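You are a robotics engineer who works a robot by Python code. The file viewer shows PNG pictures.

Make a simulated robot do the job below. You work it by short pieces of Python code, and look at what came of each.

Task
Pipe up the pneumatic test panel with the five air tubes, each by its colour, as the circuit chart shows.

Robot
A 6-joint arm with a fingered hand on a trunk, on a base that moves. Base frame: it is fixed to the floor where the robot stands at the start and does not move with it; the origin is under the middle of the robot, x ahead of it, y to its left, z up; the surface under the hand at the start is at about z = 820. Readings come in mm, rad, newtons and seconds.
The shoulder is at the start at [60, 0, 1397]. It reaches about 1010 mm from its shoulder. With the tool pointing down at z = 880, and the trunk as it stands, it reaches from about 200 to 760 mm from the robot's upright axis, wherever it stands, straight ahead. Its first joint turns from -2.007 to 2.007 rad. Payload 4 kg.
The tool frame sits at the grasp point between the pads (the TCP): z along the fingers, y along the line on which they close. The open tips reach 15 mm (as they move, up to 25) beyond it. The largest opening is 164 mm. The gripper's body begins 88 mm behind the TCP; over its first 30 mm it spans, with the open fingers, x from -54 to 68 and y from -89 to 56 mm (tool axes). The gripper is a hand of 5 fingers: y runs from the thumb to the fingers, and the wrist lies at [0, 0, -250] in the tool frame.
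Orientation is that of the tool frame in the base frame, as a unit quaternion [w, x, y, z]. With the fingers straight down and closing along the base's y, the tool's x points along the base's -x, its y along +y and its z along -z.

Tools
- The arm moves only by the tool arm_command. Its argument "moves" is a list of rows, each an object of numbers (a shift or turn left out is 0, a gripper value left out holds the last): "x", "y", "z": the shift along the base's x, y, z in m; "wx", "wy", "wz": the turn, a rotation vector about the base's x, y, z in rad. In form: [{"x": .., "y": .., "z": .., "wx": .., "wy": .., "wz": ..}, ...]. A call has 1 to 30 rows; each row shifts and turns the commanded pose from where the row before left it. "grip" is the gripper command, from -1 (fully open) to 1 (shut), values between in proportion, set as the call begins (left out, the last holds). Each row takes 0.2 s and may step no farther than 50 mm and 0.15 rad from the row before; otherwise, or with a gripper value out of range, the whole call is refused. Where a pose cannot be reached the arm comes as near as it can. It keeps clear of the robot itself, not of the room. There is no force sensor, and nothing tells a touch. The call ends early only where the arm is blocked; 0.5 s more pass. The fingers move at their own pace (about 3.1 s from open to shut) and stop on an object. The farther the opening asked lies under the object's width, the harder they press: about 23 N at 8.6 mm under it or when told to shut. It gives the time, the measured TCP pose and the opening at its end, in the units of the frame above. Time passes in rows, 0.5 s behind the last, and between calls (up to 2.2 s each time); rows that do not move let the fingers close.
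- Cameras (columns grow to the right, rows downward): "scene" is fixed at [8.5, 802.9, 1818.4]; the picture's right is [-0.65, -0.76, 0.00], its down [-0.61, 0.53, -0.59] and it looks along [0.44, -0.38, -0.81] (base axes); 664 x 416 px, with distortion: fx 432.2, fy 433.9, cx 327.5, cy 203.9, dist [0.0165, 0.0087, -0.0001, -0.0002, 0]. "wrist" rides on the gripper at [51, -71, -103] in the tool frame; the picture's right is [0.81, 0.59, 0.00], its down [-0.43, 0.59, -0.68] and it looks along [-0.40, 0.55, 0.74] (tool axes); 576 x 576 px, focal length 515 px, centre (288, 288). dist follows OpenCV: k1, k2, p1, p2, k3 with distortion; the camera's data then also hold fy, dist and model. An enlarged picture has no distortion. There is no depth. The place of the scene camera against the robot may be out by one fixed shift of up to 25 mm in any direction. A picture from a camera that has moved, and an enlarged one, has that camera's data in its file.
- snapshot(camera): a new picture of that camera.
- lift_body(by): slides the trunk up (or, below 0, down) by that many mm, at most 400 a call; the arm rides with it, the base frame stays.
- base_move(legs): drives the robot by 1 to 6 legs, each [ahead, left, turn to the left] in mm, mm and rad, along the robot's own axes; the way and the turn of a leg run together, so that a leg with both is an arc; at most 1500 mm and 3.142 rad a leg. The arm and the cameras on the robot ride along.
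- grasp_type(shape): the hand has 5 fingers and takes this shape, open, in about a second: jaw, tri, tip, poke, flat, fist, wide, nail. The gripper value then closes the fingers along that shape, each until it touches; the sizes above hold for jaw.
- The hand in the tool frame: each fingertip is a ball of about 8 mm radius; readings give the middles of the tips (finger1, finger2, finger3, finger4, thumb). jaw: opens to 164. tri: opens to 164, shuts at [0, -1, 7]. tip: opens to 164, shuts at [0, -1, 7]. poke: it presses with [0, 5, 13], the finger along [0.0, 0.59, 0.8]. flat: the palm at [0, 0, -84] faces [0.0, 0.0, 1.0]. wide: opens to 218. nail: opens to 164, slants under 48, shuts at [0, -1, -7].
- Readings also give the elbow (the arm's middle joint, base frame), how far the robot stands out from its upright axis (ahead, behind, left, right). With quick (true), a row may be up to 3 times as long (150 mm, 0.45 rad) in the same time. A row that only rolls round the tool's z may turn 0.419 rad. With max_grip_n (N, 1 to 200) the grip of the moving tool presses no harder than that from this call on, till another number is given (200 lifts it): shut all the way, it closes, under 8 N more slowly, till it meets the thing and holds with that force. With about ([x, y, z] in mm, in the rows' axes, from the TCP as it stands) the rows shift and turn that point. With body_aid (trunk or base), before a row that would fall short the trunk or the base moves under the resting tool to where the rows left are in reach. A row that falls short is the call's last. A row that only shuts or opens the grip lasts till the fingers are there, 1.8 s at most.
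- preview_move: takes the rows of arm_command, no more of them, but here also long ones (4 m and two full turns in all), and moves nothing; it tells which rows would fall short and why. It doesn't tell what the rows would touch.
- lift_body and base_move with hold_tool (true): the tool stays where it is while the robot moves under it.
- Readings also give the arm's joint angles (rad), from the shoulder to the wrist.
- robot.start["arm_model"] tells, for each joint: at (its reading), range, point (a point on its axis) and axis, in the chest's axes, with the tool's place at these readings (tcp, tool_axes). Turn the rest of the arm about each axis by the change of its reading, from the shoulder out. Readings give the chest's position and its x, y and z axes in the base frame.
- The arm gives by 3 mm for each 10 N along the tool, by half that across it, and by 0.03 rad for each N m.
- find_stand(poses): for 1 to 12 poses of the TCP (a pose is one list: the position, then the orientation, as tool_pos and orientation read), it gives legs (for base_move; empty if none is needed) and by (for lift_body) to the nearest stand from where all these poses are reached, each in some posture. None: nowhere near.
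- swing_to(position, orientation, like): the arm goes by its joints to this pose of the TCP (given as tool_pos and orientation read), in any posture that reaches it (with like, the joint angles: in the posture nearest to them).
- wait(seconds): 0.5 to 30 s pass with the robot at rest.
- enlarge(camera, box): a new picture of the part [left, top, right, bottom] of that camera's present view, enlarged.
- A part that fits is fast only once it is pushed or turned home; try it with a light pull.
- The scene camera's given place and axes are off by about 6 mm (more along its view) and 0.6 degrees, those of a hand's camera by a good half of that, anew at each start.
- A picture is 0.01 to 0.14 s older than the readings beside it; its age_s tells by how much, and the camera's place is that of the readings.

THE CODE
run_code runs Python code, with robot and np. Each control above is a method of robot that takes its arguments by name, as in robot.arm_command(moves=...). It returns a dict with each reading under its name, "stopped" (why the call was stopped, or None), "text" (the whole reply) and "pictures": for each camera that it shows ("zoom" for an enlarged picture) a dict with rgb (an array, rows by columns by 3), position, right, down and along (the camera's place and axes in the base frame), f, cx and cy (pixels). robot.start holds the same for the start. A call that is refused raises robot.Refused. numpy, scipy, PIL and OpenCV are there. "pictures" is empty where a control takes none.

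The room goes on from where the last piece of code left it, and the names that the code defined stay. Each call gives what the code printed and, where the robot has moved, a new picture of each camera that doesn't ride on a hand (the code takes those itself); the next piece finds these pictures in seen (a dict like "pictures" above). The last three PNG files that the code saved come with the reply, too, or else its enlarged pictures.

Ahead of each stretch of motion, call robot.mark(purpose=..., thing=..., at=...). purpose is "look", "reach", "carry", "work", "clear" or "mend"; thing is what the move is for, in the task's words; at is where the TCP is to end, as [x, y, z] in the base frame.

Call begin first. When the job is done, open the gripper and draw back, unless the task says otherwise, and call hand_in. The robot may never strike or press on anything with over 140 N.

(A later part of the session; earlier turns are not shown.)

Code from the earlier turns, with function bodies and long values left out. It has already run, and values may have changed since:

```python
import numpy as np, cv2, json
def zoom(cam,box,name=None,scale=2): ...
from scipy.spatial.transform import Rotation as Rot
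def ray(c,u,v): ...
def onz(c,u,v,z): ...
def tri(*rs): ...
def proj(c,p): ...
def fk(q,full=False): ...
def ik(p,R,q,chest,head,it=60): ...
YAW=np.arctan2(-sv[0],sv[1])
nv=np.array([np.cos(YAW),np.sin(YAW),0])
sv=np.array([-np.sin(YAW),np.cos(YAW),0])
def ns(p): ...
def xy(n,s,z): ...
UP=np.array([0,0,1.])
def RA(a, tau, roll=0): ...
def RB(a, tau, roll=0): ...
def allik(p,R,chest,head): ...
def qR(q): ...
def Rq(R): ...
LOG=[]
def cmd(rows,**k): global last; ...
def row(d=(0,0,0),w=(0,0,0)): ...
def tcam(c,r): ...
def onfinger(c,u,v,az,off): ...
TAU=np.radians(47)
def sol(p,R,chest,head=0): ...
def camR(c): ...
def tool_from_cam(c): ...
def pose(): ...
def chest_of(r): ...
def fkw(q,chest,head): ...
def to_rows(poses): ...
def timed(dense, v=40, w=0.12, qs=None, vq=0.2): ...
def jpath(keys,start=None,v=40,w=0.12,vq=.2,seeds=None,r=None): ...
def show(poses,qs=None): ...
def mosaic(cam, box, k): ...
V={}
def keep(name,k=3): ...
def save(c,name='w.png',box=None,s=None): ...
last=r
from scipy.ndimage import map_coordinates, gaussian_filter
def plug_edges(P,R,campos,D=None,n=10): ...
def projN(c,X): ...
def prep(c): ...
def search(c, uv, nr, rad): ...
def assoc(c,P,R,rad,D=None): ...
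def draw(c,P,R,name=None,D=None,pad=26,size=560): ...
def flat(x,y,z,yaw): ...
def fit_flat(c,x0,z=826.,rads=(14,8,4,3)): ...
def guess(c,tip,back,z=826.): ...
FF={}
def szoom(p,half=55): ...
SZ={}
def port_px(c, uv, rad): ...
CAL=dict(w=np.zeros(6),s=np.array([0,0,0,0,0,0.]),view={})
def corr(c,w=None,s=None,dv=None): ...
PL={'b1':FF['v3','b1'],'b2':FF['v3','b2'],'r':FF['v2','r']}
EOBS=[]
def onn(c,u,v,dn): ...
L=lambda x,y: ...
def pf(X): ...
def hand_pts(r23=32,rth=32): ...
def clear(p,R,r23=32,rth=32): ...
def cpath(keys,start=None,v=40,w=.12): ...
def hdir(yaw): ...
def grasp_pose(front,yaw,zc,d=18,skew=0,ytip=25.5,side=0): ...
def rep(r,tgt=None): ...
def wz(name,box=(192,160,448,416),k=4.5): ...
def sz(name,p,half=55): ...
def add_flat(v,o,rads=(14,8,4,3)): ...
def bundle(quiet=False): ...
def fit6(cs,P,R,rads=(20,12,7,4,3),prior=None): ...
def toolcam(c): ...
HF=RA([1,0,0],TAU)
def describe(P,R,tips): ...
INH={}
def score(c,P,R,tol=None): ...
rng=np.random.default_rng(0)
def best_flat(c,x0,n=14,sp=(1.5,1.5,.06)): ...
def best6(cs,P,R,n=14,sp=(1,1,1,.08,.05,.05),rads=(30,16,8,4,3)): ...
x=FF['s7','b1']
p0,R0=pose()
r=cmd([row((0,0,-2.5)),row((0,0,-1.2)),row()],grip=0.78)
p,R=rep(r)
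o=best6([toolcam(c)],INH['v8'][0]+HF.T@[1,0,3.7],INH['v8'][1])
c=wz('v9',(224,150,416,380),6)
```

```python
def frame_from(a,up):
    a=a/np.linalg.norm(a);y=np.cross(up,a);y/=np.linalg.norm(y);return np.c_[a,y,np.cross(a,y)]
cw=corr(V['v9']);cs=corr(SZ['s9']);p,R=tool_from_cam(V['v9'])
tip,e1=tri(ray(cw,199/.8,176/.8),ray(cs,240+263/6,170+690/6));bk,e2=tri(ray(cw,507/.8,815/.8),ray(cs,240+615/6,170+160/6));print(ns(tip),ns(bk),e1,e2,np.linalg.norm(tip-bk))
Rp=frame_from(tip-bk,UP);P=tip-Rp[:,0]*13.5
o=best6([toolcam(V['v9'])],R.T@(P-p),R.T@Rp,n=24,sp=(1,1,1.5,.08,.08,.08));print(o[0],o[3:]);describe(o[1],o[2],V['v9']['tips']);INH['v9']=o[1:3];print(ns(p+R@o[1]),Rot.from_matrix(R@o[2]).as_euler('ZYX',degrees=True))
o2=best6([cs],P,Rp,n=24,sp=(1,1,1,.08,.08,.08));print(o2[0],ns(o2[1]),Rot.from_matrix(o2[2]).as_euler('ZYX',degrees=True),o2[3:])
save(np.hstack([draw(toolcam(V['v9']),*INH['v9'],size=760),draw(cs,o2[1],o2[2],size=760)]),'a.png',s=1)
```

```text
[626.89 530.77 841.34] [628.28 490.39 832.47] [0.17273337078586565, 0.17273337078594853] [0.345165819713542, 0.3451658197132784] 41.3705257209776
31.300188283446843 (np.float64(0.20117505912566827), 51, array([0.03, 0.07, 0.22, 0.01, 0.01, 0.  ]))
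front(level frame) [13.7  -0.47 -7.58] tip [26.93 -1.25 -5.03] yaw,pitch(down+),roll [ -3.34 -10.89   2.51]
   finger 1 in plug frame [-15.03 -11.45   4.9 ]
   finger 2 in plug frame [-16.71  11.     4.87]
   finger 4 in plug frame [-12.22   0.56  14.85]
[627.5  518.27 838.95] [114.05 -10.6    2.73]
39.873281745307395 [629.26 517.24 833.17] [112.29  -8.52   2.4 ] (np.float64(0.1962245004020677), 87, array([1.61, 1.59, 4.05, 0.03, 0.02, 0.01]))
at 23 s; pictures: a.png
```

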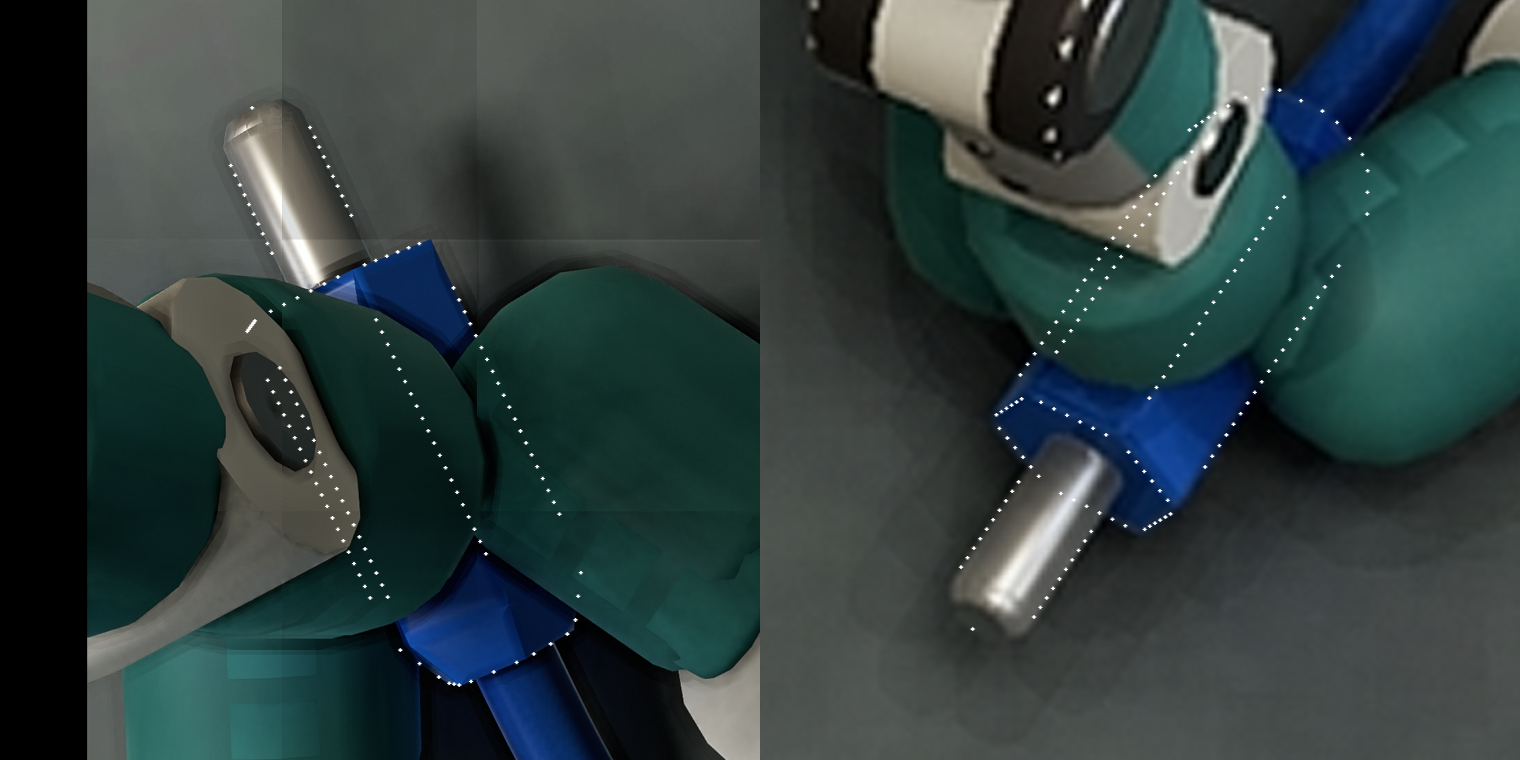

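```python
def inhand(name,prev,n=16,show=True,sp=(.7,.7,1,.06,.06,.06),box=(224,150,416,342)):
    c=wz(name,box,6);o=best6([toolcam(c)],*INH[prev],n=n,sp=sp);print('score',round(o[0],1),'res',round(o[3],2),o[4],o[5]);describe(o[1],o[2],c['tips']);INH[name]=o[1:3]
    if show: save(draw(toolcam(c),o[1],o[2],size=900,pad=28),'a.png')
    return o[1:3]
p0,R0=pose()
robot.mark(purpose='carry',thing='blue air tube',at=(p0+[0,0,45]).tolist())
r=cmd([row(-nv*z*.15+[0,0,z]) for z in (4,8,11,11,7,4)]);p,R=rep(r)
inhand('v10','v9');save(sz('s10',p+R@[0,21,7],55),'b.png',s=2)
```

```text
t 25.0 stop None tcp [620.34 505.4  889.3 ] cam-tcp [620.26 504.66 890.51] w 19.3 q [-0.918, 0.948, 0.0, 1.173, 1.004, 0.901, 1.401]
 tips [10.0, 13.0, 7.2] [-10.1, 13.9, 6.5] [-0.4, -16.7, 6.2]
score 9.8 res 0.14 14 [0.56 0.34 1.36 0.04 0.07 0.01]
front(level frame) [14.04 -1.82 -4.64] tip [27.37 -2.56 -2.62] yaw,pitch(down+),roll [-3.18 -8.6  -1.91]
   finger 1 in plug frame [-18.43  -8.91  -7.41]
   finger 2 in plug frame [-20.67  11.08  -6.58]
   finger 4 in plug frame [ 3.62  1.91 12.29]
at 25 s; pictures: scene, a.png, b.png
```

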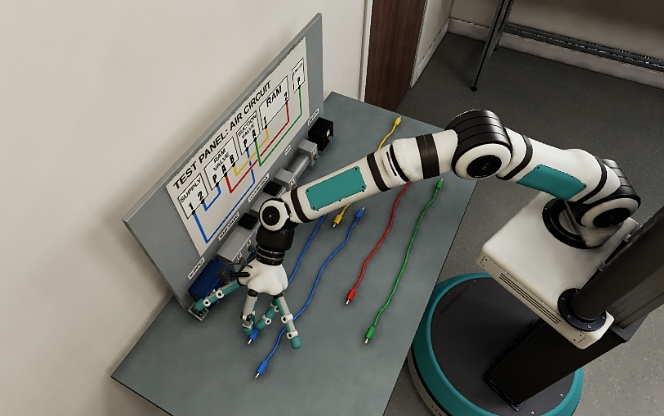

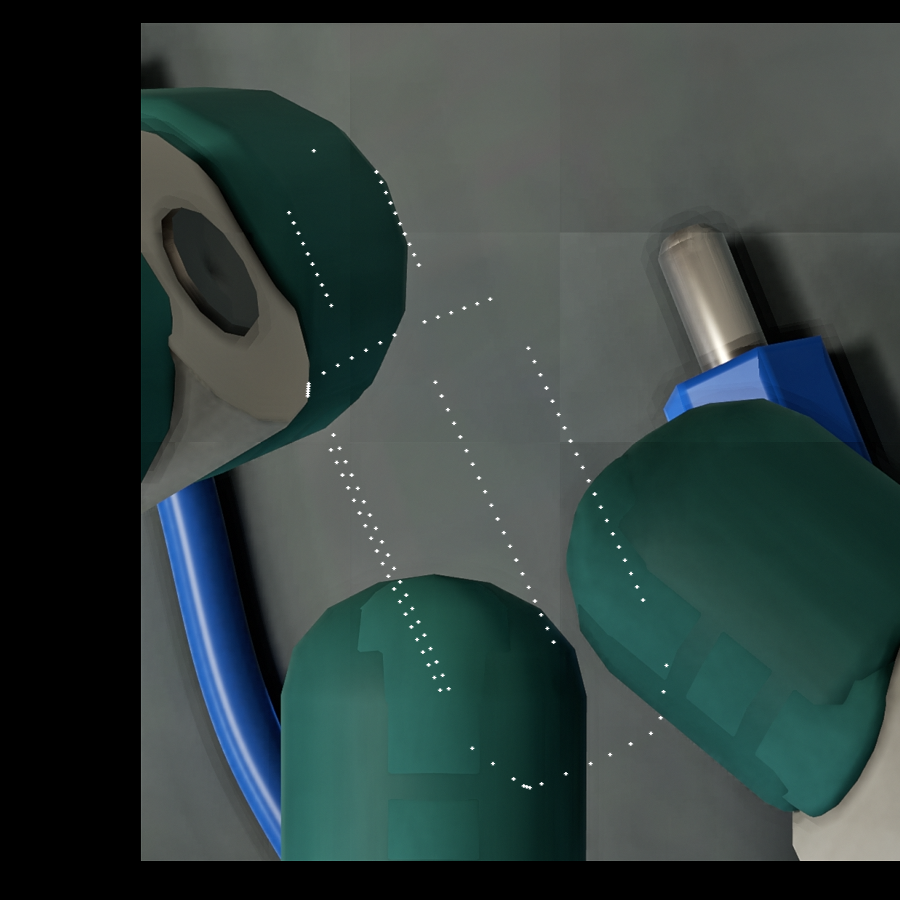

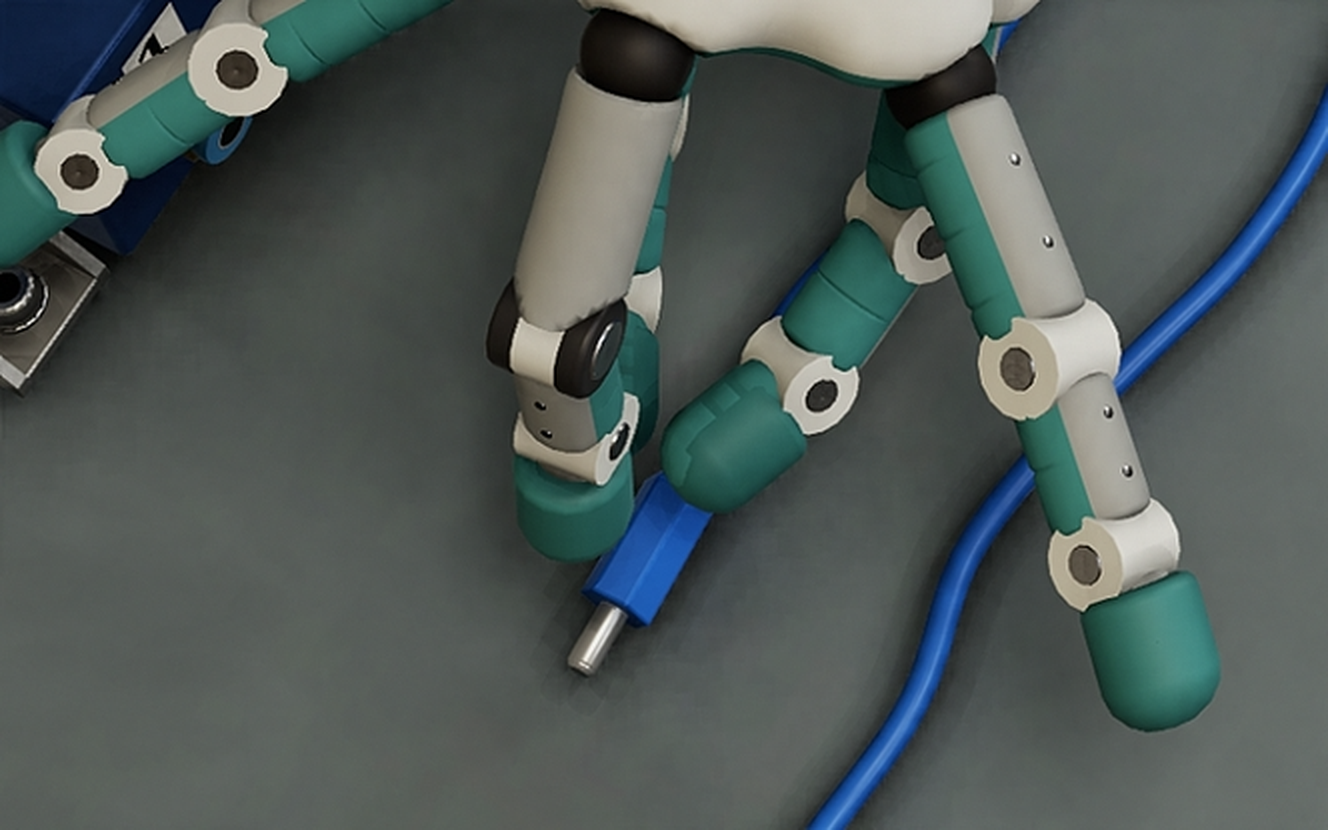

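```python
c=corr(SZ['s10']);b_=best_flat(c,guess(c,(580/2,670/2),(685/2,480/2),CAL['zt']));x=b_[1];print(b_[0],ns(np.r_[x[:2],0]),np.degrees(x[2]-YAW),b_[2:])
PL10=x
save(draw(c,*flat(x[0],x[1],CAL['zt'],x[2]),size=600),'a.png')
# hand pose that gave a good straddle last time, relative to the plug then
p8,R8=tool_from_cam(V['v8']);print('v8 hand',ns(p8),'plug then',ns(np.r_[FF['s7','b1'][:2],0]))
for sk in (0,2,4):
    g=grasp_pose(x,x[2],CAL['zt']-.5,21,np.radians(sk),ytip=24.8);print(sk,ns(g[0]),clear(*g),clear(g[0]-[0,0,4],g[1]))
```

```text
39.316657188695245 [625.48 520.33   0.  ] 91.24663753017518 (np.float64(0.27597244165287543), 115)
v8 hand [628.21 503.98 852.15] plug then [629.05 512.31   0.  ]
0 [625.68 511.12 850.14] (np.float64(4.6), 'f1', 'box0') (np.float64(4.6), 'f1', 'box0')
2 [625.27 511.11 850.14] (np.float64(7.6), 'f1', 'box0') (np.float64(7.6), 'f1', 'box0')
4 [624.86 511.08 850.14] (np.float64(10.4), 'f1', 'box0') (np.float64(10.4), 'f1', 'box0')
at 25 s; pictures: a.png
```

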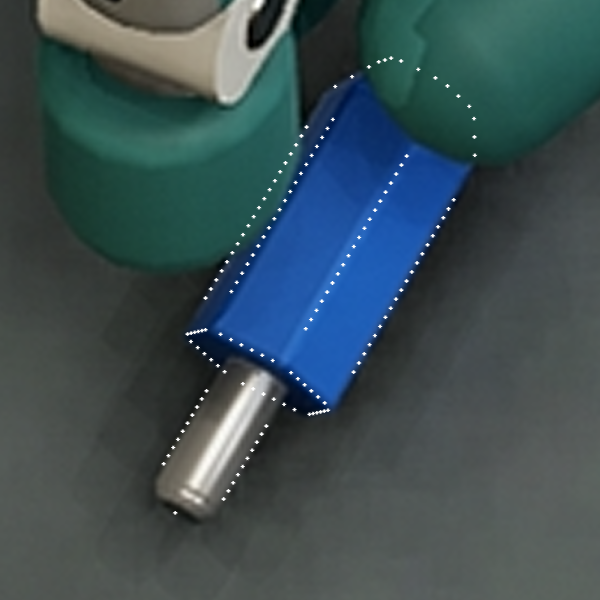

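```python
p0,R0=pose()
Pg=np.r_[x[:2],0];a=hdir(x[2]);Rg=RA(a,TAU)
pin8=p8+R8@[0,24,6];off=pin8[:2]-(FF['s7','b1'][:2]-hdir(FF['s7','b1'][2])[:2]*19.55);print('off',off)
pin=Pg-a*21.5;pin[:2]+=off;pg=pin-Rg@[0,24,6];pg[2]=p0[2]-41.3
robot.mark(purpose='mend',thing='blue air tube',at=pg.tolist())
poses=cpath([(pg+UP*16,Rg),(pg,Rg)],start=(p0,R0),v=9)
r=cmd(to_rows(poses),grip=0.45);p,R=rep(r,(pg,Rg))
INH['g']=(HF.T@[9.4,0,-23.6],HF.T);inhand('v11','g',n=8,box=(240,190,432,382),sp=(1.5,1.5,.5,.03,.03,.04))
```

```text
off [ 0.68 -0.6 ]
t 26.9 stop None tcp [624.54 509.96 850.3 ] cam-tcp [627.51 509.03 851.57] w 46.1 q [-0.929, 0.997, 0.0, 1.192, 1.079, 0.805, 1.36]
 tips [17.6, 23.9, 5.3] [-17.4, 23.7, 6.3] [0.0, -29.8, 6.7]
 err [ 1.42 -0.97  2.36] rot(mrad) [-0.45 -0.74  4.69]
score 86.7 res 0.12 133 [0.03 0.05 0.13 0.   0.01 0.  ]
front(level frame) [ 10.72   1.47 -23.7 ] tip [ 24.22   1.47 -23.72] yaw,pitch(down+),roll [ 0.02  0.1  -0.01]
   finger 1 in plug frame [-23.15 -19.06   2.56]
   finger 2 in plug frame [-22.27  15.94   2.03]
   finger 4 in plug frame [14.43 -1.48 40.95]
at 27 s; pictures: scene, a.png
```

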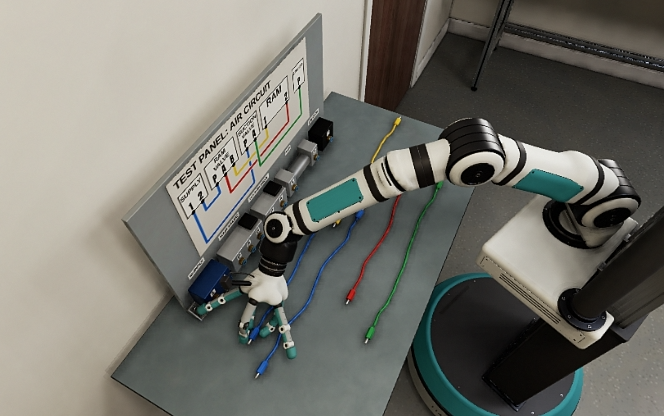

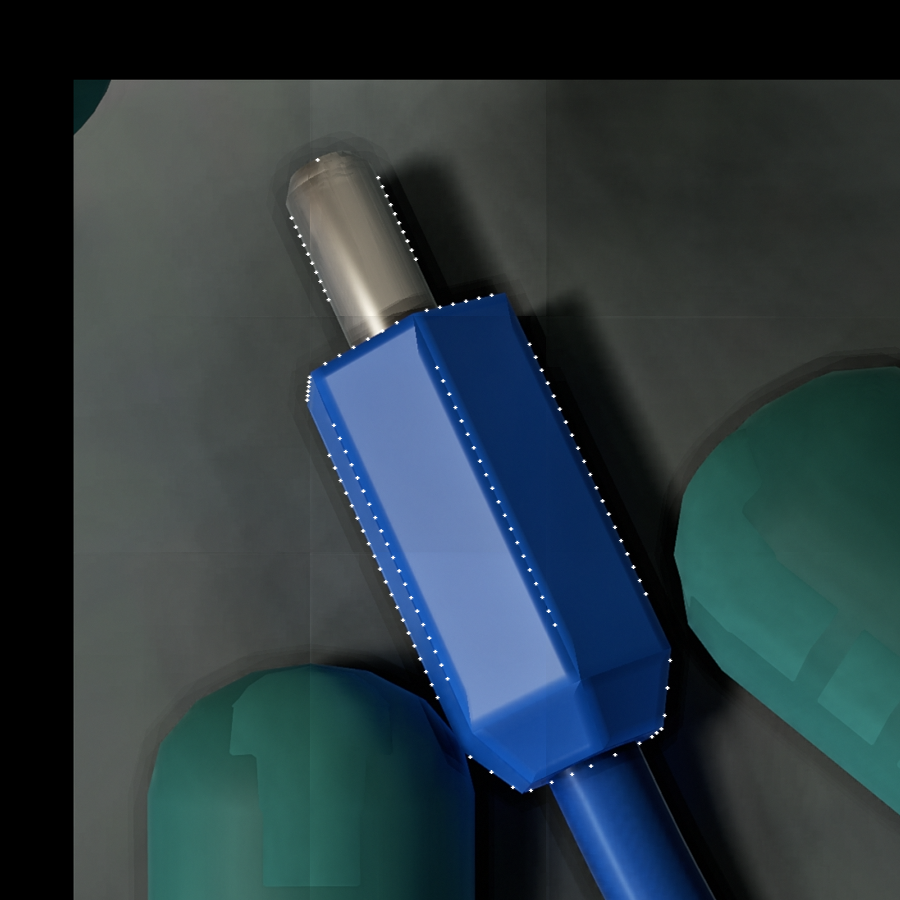

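```python
lf=np.cross(UP,a)
r=cmd([row(a*1.5+lf*1.3+[0,0,-2.5]),row((0,0,-1.2)),row()],grip=0.76,max_grip_n=11);p,R=rep(r)
INH['g']=(HF.T@[12,0,-14],HF.T@Rot.from_euler('y',-.08).as_matrix());inhand('v12','g',n=24,box=(224,170,416,362),sp=(1.5,1,2,.04,.08,.04))
save(sz('s12',p+R@[0,21,7],55),'b.png',s=2)
```

```text
t 28.0 stop None tcp [623.66 512.05 846.3 ] cam-tcp [625.36 510.84 846.66] w 27.3 q [-0.932, 1.004, 0.0, 1.192, 1.086, 0.799, 1.353]
 tips [11.7, 10.6, 4.1] [-13.2, 11.2, 4.5] [0.1, -10.5, 1.0]
score 32.5 res 0.45 82 [0.04 0.1  0.2  0.   0.01 0.  ]
front(level frame) [ 12.82   0.4  -13.23] tip [ 26.28   0.44 -12.22] yaw,pitch(down+),roll [ 0.19 -4.28 -4.  ]
   finger 1 in plug frame [-16.84 -12.29   3.1 ]
   finger 2 in plug frame [-16.93  12.6    4.14]
   finger 4 in plug frame [-3.41 -1.91 20.46]
at 28 s; pictures: scene, a.png, b.png
```

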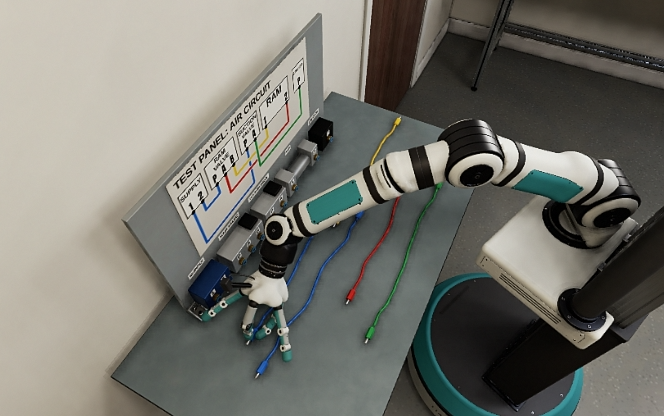

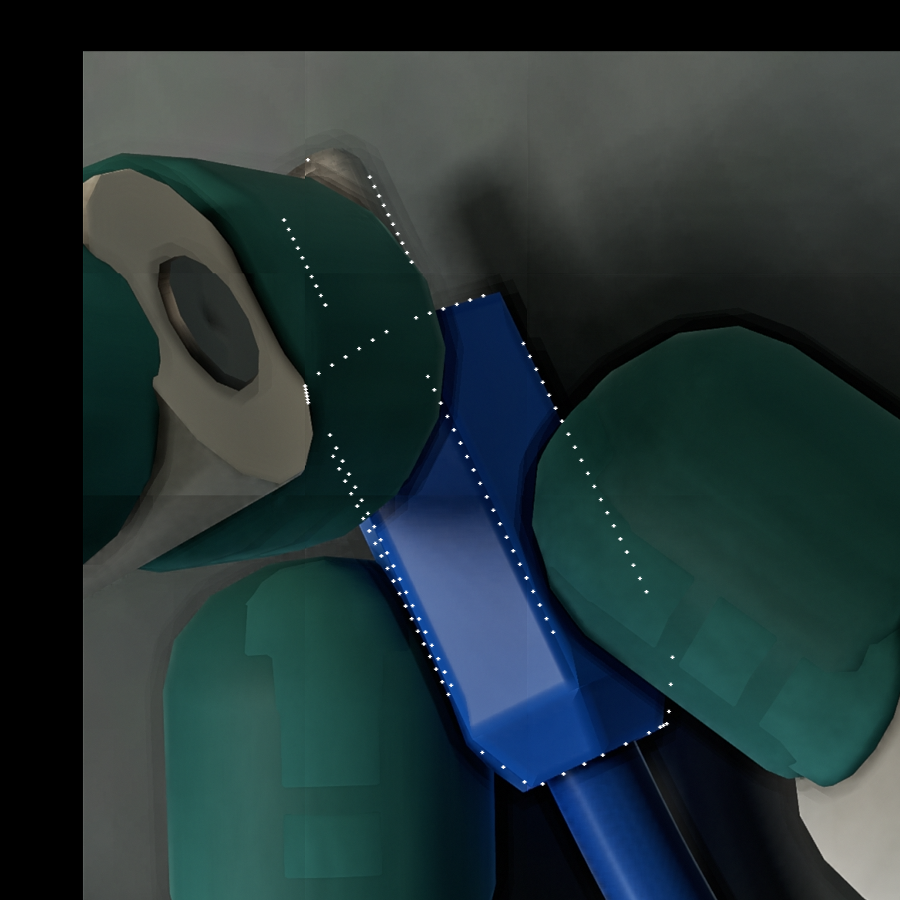

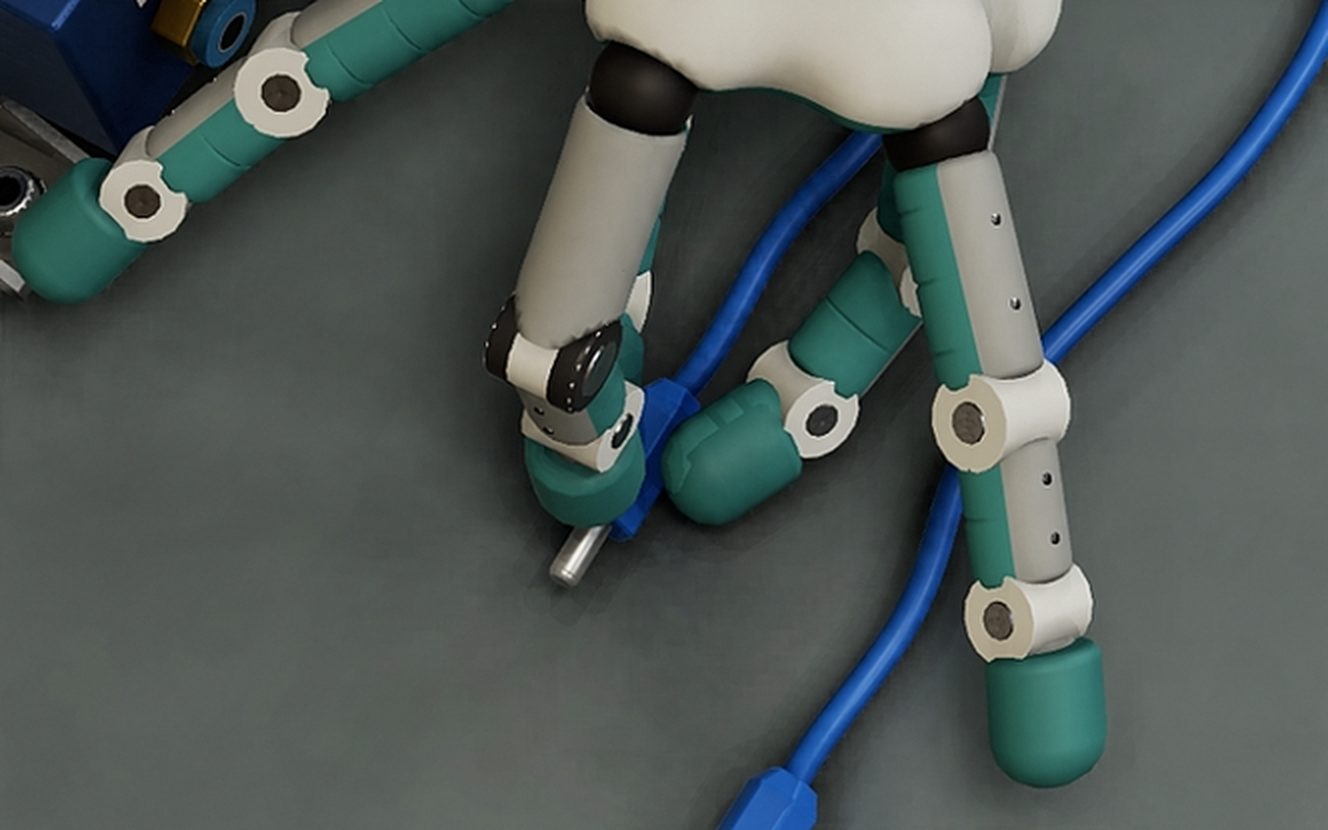

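```python
r=robot.wait(seconds=1.0);last=r;p,R=rep(r)
inhand('v13','v12',n=16,box=(224,170,416,362))
```

```text
t 29.3 stop None tcp [623.75 512.01 846.5 ] cam-tcp [625.36 510.86 846.76] w 20.6 q [-0.932, 1.004, 0.0, 1.192, 1.086, 0.799, 1.351]
 tips [10.7, 9.1, 3.6] [-11.6, 9.8, 4.0] [0.2, -8.9, 1.9]
score 29.3 res 0.23 66 [0.05 0.12 0.23 0.   0.01 0.01]
front(level frame) [12.67 -1.63 -9.09] tip [25.98 -1.68 -6.86] yaw,pitch(down+),roll [-0.2  -9.51 -5.28]
   finger 1 in plug frame [-15.99  -9.33   1.81]
   finger 2 in plug frame [-16.38  12.94   3.13]
   finger 4 in plug frame [-2.78  0.03 15.03]
at 30 s; pictures: scene, a.png
```

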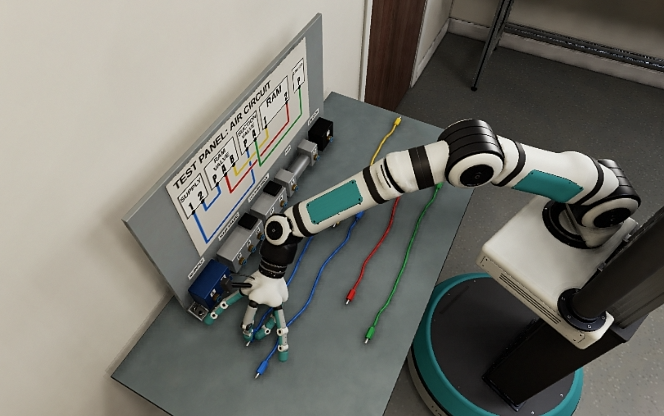

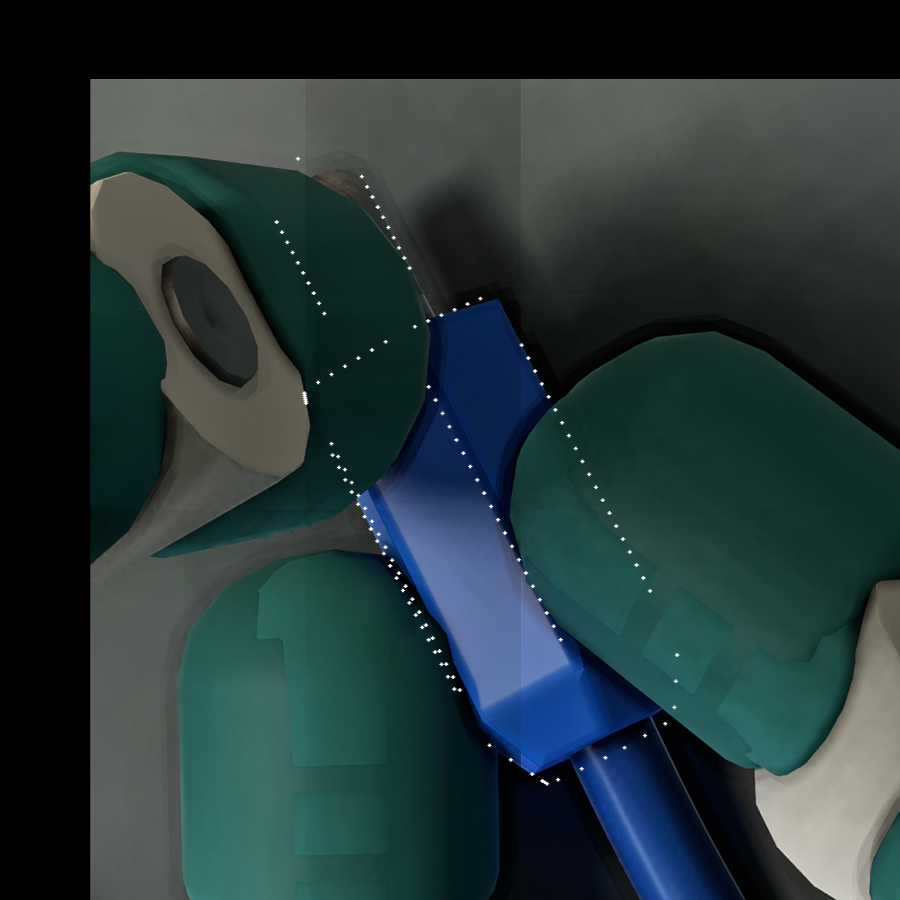

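```python
for rows_,k,rr in LOG: print(rr['t'],k,rr['grip_width'],rr['fingertips'])
print(last['t'],last['grip_width'],last['fingertips'])
for v in('v12','v13'):
    res=[]
    for dz in(0,-2,-4,-6):
        o=best6([toolcam(V[v])],HF.T@[12.8,.4+.34*-dz,-13.2+dz],HF.T@Rot.from_euler('y',-.06).as_matrix(),n=10,sp=(.7,.7,.7,.03,.06,.03));res.append(o)
    o=max(res,key=lambda o:o[0]);print(v,[round(q[0],1) for q in res],o[3]);describe(o[1],o[2],V[v]['tips']);INH[v]=o[1:3]
save(np.hstack([draw(toolcam(V[v]),*INH[v],size=760) for v in('v12','v13')]),'a.png',s=1)
save(sz('s13',p+R@[0,21,7],55),'b.png',s=2)
```

```text
4.1 {'grip': 0.42} 48.1 [[110.7, -36.0, -8.5], [18.8, 24.8, 6.8], [-19.0, 25.1, 7.4], [-111.0, -36.3, -9.0], [-0.6, -32.6, 6.3]]
10.0 {} 48.1 [[113.3, -37.3, -10.7], [19.2, 26.3, 6.5], [-19.0, 25.6, 6.9], [-113.1, -37.4, -11.1], [-0.6, -32.6, 6.3]]
16.3 {} 48.1 [[113.3, -37.3, -10.7], [19.2, 26.3, 6.5], [-19.0, 25.6, 6.9], [-113.1, -37.4, -11.1], [-0.6, -32.6, 6.3]]
17.2 {} 48.0 [[113.3, -37.3, -10.7], [19.0, 24.3, 6.0], [-18.8, 24.9, 5.4], [-113.1, -37.4, -11.1], [-0.6, -32.6, 6.3]]
19.1 {'grip': 0.7} 23.9 [[107.6, -34.7, -7.8], [11.1, 17.8, 7.1], [-13.6, 18.4, 8.0], [-107.8, -35.0, -7.2], [0.7, -19.5, 5.6]]
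20.8 {} 24.9 [[113.4, -35.6, -10.8], [11.8, 15.8, 5.9], [-12.4, 15.5, 5.6], [-112.6, -35.6, -10.9], [0.7, -19.5, 5.6]]
22.3 {'grip': 0.45} 45.9 [[113.4, -35.6, -10.8], [18.7, 24.0, 6.0], [-17.8, 24.1, 5.8], [-112.6, -35.6, -10.9], [-0.1, -30.8, 6.4]]
23.3 {'grip': 0.78} 24.9 [[106.2, -34.8, -6.1], [11.2, 6.2, 2.3], [-11.3, 6.1, 1.5], [-107.7, -35.7, -6.4], [-0.3, -2.7, -4.0]]
25.0 {} 19.3 [[112.0, -36.8, -11.1], [10.0, 13.0, 7.2], [-10.1, 13.9, 6.5], [-112.2, -36.9, -10.9], [-0.4, -16.7, 6.2]]
26.9 {'grip': 0.45} 46.1 [[112.0, -36.8, -11.1], [17.6, 23.9, 5.3], [-17.4, 23.7, 6.3], [-113.4, -37.1, -11.1], [0.0, -29.8, 6.7]]
28.0 {'grip': 0.76, 'max_grip_n': 11} 27.3 [[105.6, -34.5, -5.2], [11.7, 10.6, 4.1], [-13.2, 11.2, 4.5], [-106.0, -34.6, -6.1], [0.1, -10.5, 1.0]]
29.3 20.6 [[89.8, -29.6, 4.7], [10.7, 9.1, 3.6], [-11.6, 9.8, 4.0], [-88.7, -28.8, 4.7], [0.2, -8.9, 1.9]]
v12 [31.0, 30.9, 31.0, 31.0] 0.5074507287444866
front(level frame) [ 12.79   0.31 -13.07] tip [ 26.25   0.3  -12.06] yaw,pitch(down+),roll [-0.06 -4.32 -4.59]
   finger 1 in plug frame [-16.77 -12.3    2.83]
   finger 2 in plug frame [-16.97  12.58   4.12]
   finger 4 in plug frame [-3.37 -2.05 20.29]
v13 [24.3, 28.0, 24.9, 28.9] 0.2726833563087051
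front(level frame) [12.67 -1.63 -9.1 ] tip [25.99 -1.68 -6.9 ] yaw,pitch(down+),roll [-0.22 -9.4  -5.33]
   finger 1 in plug frame [-15.99  -9.34   1.78]
   finger 2 in plug frame [-16.39  12.94   3.12]
   finger 4 in plug frame [-2.81  0.01 15.04]
at 30 s; pictures: a.png, b.png
```

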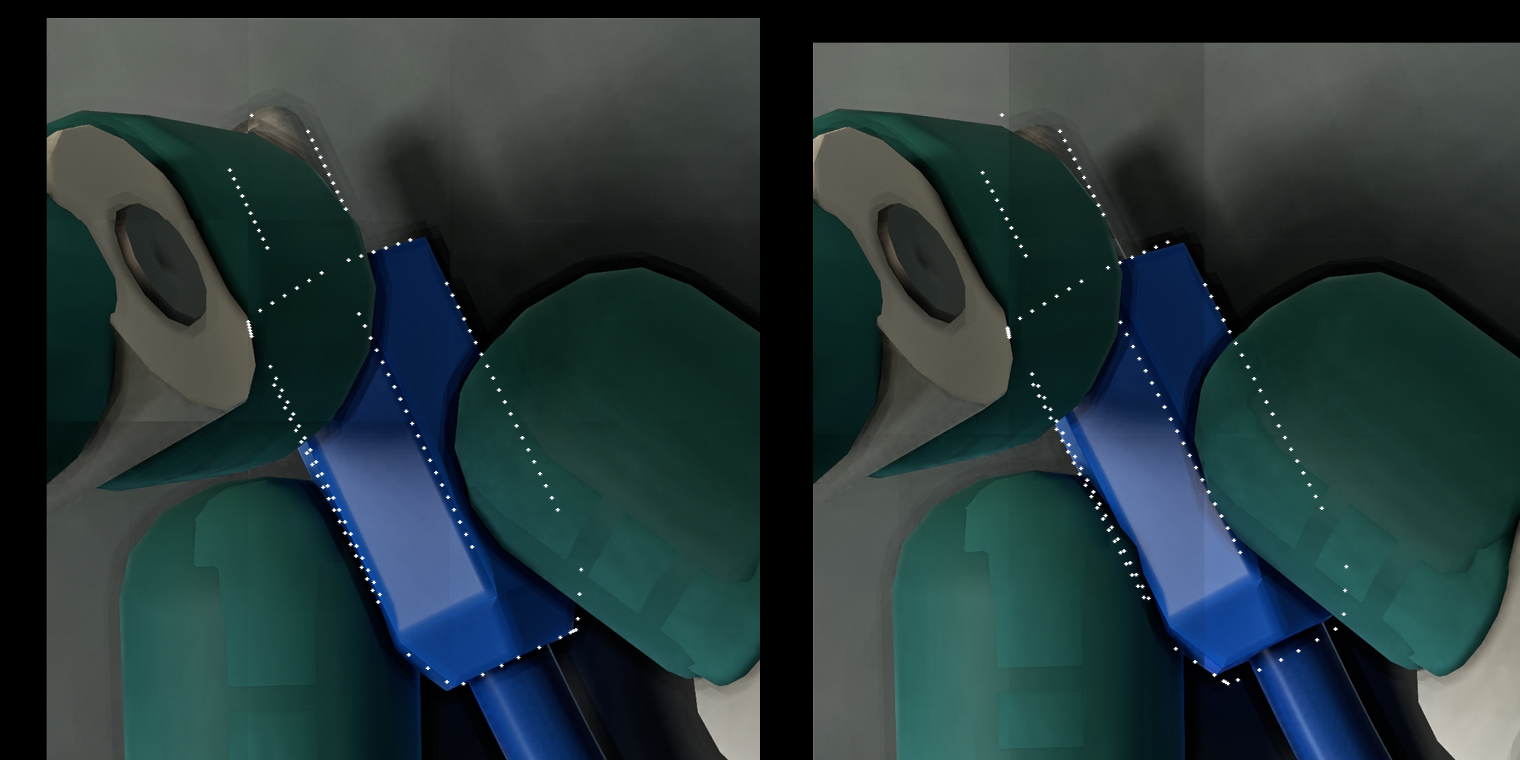

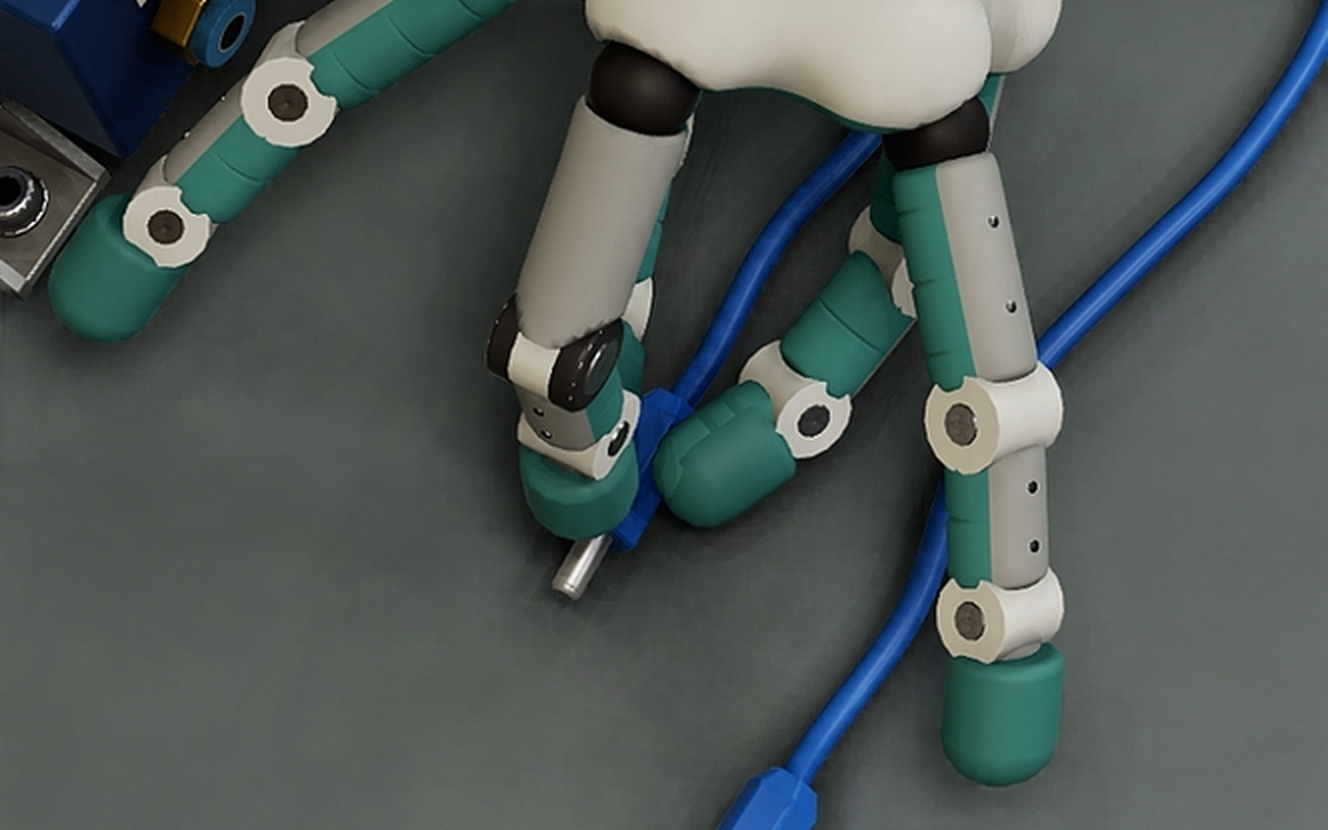

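```python
for i in range(3):
    r=robot.wait(seconds=0.8);last=r;print(r['t'],r['grip_width'],r['fingertips'])
p,R=pose();save(sz('s14',p+R@[0,21,7],55),'b.png',s=2)
```

```text
30.3 19.2 [[112.3, -37.5, -10.4], [12.4, 15.2, 6.7], [-11.9, 14.6, 7.1], [-112.0, -35.5, -9.8], [0.3, -18.3, 7.1]]
31.1 19.3 [[112.3, -37.5, -10.4], [10.6, 14.7, 7.1], [-11.1, 14.8, 7.3], [-112.0, -35.5, -9.8], [0.3, -18.3, 7.1]]
31.9 19.9 [[112.3, -37.5, -10.4], [10.6, 14.7, 7.1], [-11.1, 14.5, 7.1], [-112.0, -35.5, -9.8], [0.3, -18.3, 7.1]]
at 32 s; pictures: scene, b.png
```

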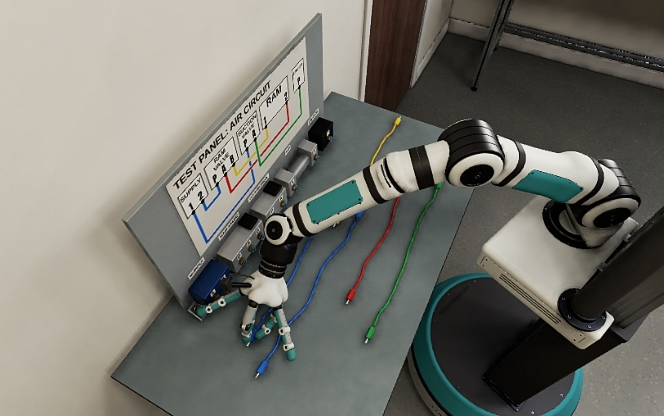

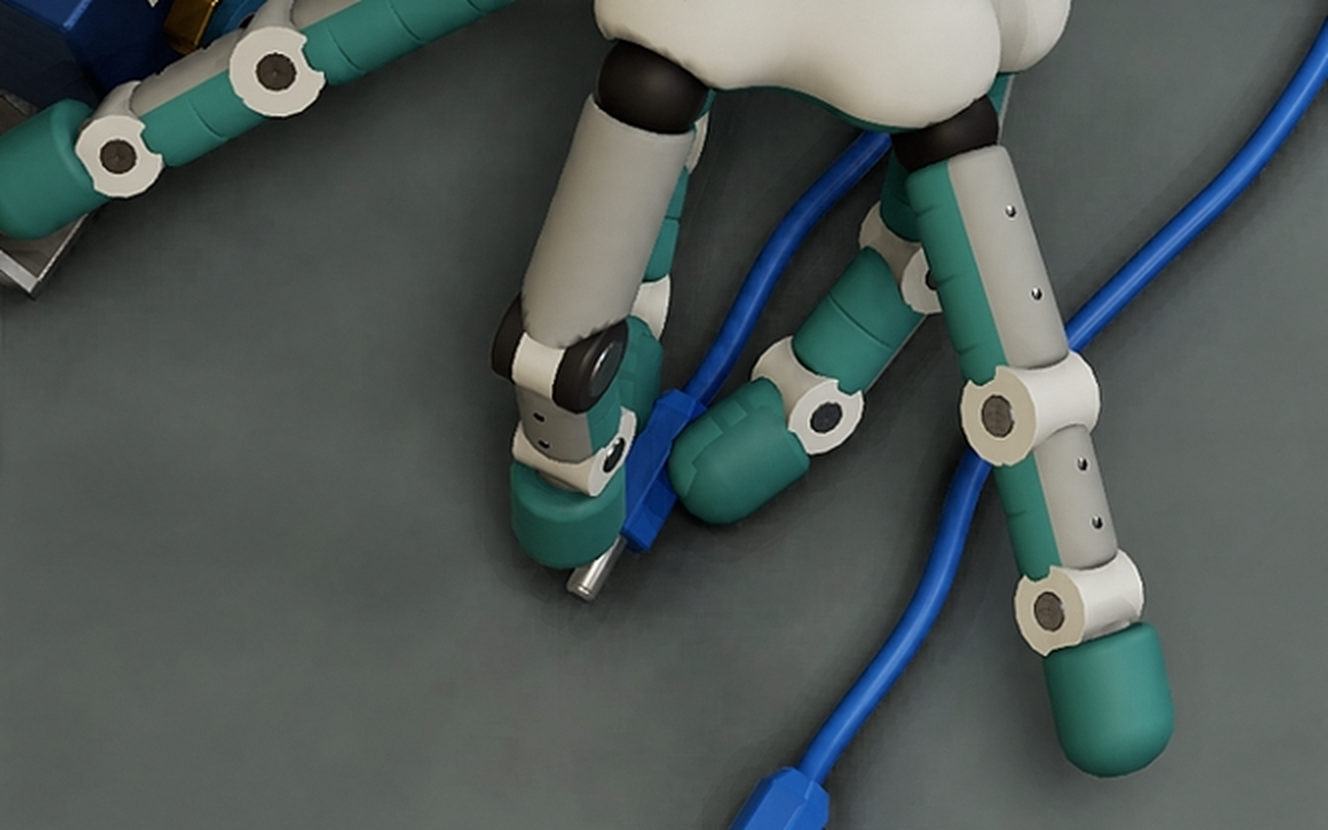

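```python
INH['g']=(HF.T@[13,0.5,-19.5],HF.T);P,Rp=inhand('v14','g',n=24,box=(224,170,416,362),sp=(1.5,1,.7,.03,.03,.04))
p,R=pose();Pw=p+R@P;Rw=R@Rp;print(ns(Pw),Rot.from_matrix(Rw).as_euler('ZYX',degrees=True))
# slant of the last finger joint, free and squeezed
for v,px in(('v12',None),):pass
TAU2=np.radians(36)
def gp(Pw,yaw,tau,d,tip,h,roll=0):
    a=hdir(yaw);R=RA(a,tau,roll);return Pw-a*d+UP*h-R@np.array(tip),R
yw=np.arctan2(Rw[1,0],Rw[0,0])
g=gp(Pw,yw,TAU2,22,[0,24.8,7],-0.5,np.radians(-2.5));print(ns(g[0]),clear(*g),clear(g[0]+nv*15-UP*9,g[1]),(g[1]@[14,20,7])[2]-(g[1]@[-14,20,7])[2])
print(ik(*g,last['joint angles'],*chest_of(last)))
```

```text
score 51.9 res 0.16 94 [0.04 0.06 0.16 0.   0.01 0.  ]
front(level frame) [ 12.6    0.4  -20.67] tip [ 26.1    0.51 -20.6 ] yaw,pitch(down+),roll [ 0.47 -0.28  0.  ]
   finger 1 in plug frame [-17.5  -10.86   5.16]
   finger 2 in plug frame [-17.18  10.84   5.3 ]
   finger 4 in plug frame [ 5.21 -0.74 29.18]
[626.   523.54 826.85] [113.82  -0.37  -0.19]
[625.32 517.47 846.57] (np.float64(17.0), 'f1', 'box0') (np.float64(6.8), 'f1', 'box0') 1.2213428462294083
(array([-0.99,  1.02,  0.  ,  1.09,  0.74,  0.78,  1.66]), np.float64(2.9170674705665206e-06))
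at 32 s; pictures: a.png
```

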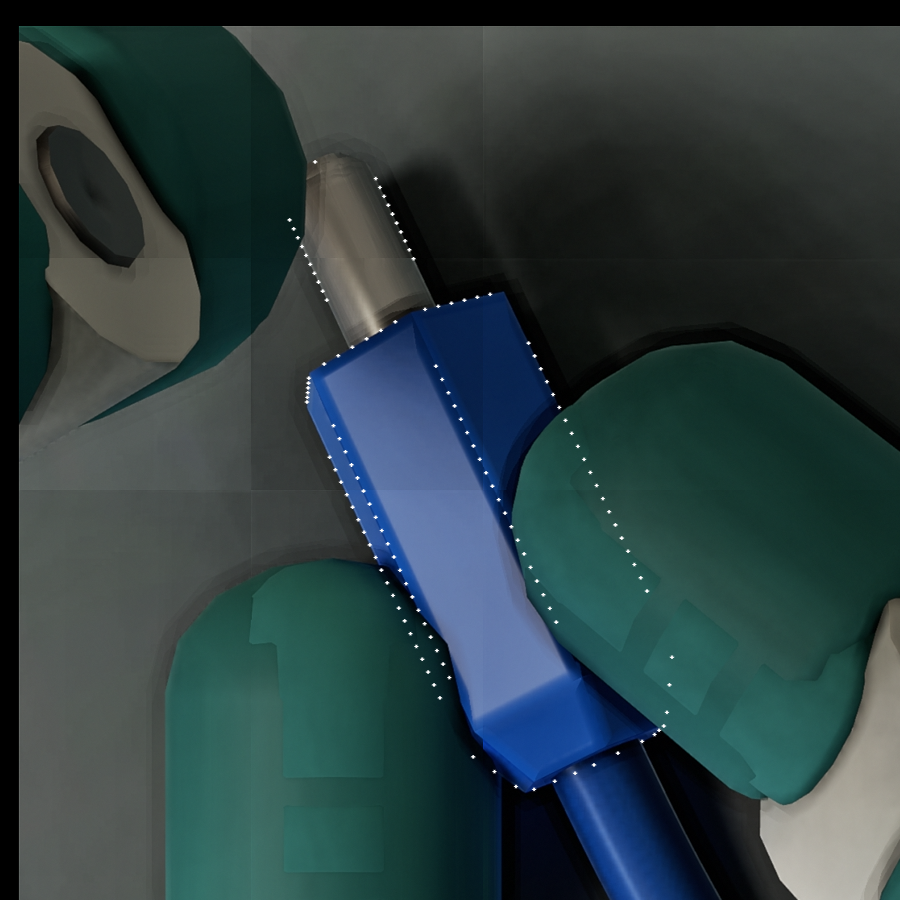

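```python
def tealmask(c):
    im=gaussian_filter(c['rgb'].astype(float),(1,1,0));r_,g_,b_=im[...,0],im[...,1],im[...,2]
    return (g_-r_>.28*g_)&(g_>b_*.97)&(g_>14)
def outl(c):
    m=tealmask(c);k=c['f']/514.9;ox=288-c['cx']/k;oy=288-c['cy']/k
    X=lambda u:int(round((u-ox)*k));Y=lambda v:int(round((v-oy)*k))
    col=m[Y(272):,X(289)-3:X(289)+3].mean(1)>.5;top=oy+(Y(272)+np.argmax(col))/k
    yy=min(m.shape[0]-4,Y(top+36));rowm=m[yy-3:yy+3].mean(0)>.5;i=X(289);l=i-np.argmax(~rowm[i::-1]);r_=i+np.argmax(~rowm[i:])
    sub=m[:Y(300),X(335):X(432)];t2=oy+np.argmax(sub[Y(215):].sum(1)>8)/k+Y(215)/k
    sub=m[Y(255):Y(295),X(328):];l2=ox+(X(328)+np.argmax(sub.sum(0)>8))/k
    return dict(f3top=round(top,1),f3l=round(ox+l/k,1),f3r=round(ox+r_/k,1),f2top=round(t2,1),f2l=round(l2,1))
for v,g_ in(('v3',.42),('v4',.42),('v5',.42),('v8',.45),('v11',.45),('v7',.70),('v10',.78),('v6','.70 plug'),('v14','.76 plug'),('v12','sq11'),('v13','sq11b')):
    print(v,g_,outl(V[v]),V[v]['tips'][1:3].tolist())
save(sz('s14',Pw,55),'b.png',box=(200,120,460,330),s=4)
```

```text
v3 0.42 {'f3top': np.float64(312.0), 'f3l': np.float64(256.3), 'f3r': np.float64(323.0), 'f2top': np.float64(249.0), 'f2l': np.float64(369.7)} [[19.2, 26.3, 6.5], [-19.0, 25.6, 6.9]]
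v4 0.42 {'f3top': np.float64(311.8), 'f3l': np.float64(256.4), 'f3r': np.float64(318.0), 'f2top': np.float64(248.7), 'f2l': np.float64(369.6)} [[19.2, 26.3, 6.5], [-19.0, 25.6, 6.9]]
v5 0.42 {'f3top': np.float64(312.8), 'f3l': np.float64(256.0), 'f3r': np.float64(308.7), 'f2top': np.float64(248.3), 'f2l': np.float64(359.2)} [[19.0, 24.3, 6.0], [-18.8, 24.9, 5.4]]
v8 0.45 {'f3top': np.float64(307.8), 'f3l': np.float64(256.2), 'f3r': np.float64(309.2), 'f2top': np.float64(247.3), 'f2l': np.float64(357.7)} [[18.7, 24.0, 6.0], [-17.8, 24.1, 5.8]]
v11 0.45 {'f3top': np.float64(310.5), 'f3l': np.float64(254.8), 'f3r': np.float64(307.7), 'f2top': np.float64(248.2), 'f2l': np.float64(351.2)} [[17.6, 23.9, 5.3], [-17.4, 23.7, 6.3]]
v7 0.7 {'f3top': np.float64(284.7), 'f3l': np.float64(255.8), 'f3r': np.float64(324.8), 'f2top': np.float64(238.0), 'f2l': np.float64(330.7)} [[11.8, 15.8, 5.9], [-12.4, 15.5, 5.6]]
v10 0.78 {'f3top': np.float64(276.7), 'f3l': np.float64(256.0), 'f3r': np.float64(325.2), 'f2top': np.float64(236.3), 'f2l': np.float64(328.0)} [[10.0, 13.0, 7.2], [-10.1, 13.9, 6.5]]
v6 .70 plug {'f3top': np.float64(285.0), 'f3l': np.float64(254.0), 'f3r': np.float64(308.7), 'f2top': np.float64(238.5), 'f2l': np.float64(334.0)} [[11.1, 17.8, 7.1], [-13.6, 18.4, 8.0]]
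v14 .76 plug {'f3top': np.float64(280.0), 'f3l': np.float64(254.2), 'f3r': np.float64(310.3), 'f2top': np.float64(235.0), 'f2l': np.float64(328.0)} [[10.6, 14.7, 7.1], [-11.1, 14.5, 7.1]]
v12 sq11 {'f3top': np.float64(295.8), 'f3l': np.float64(242.0), 'f3r': np.float64(296.8), 'f2top': np.float64(229.3), 'f2l': np.float64(328.0)} [[11.7, 10.6, 4.1], [-13.2, 11.2, 4.5]]
v13 sq11b {'f3top': np.float64(282.3), 'f3l': np.float64(243.7), 'f3r': np.float64(301.0), 'f2top': np.float64(226.2), 'f2l': np.float64(328.0)} [[10.7, 9.1, 3.6], [-11.6, 9.8, 4.0]]
at 32 s; pictures: b.png
```

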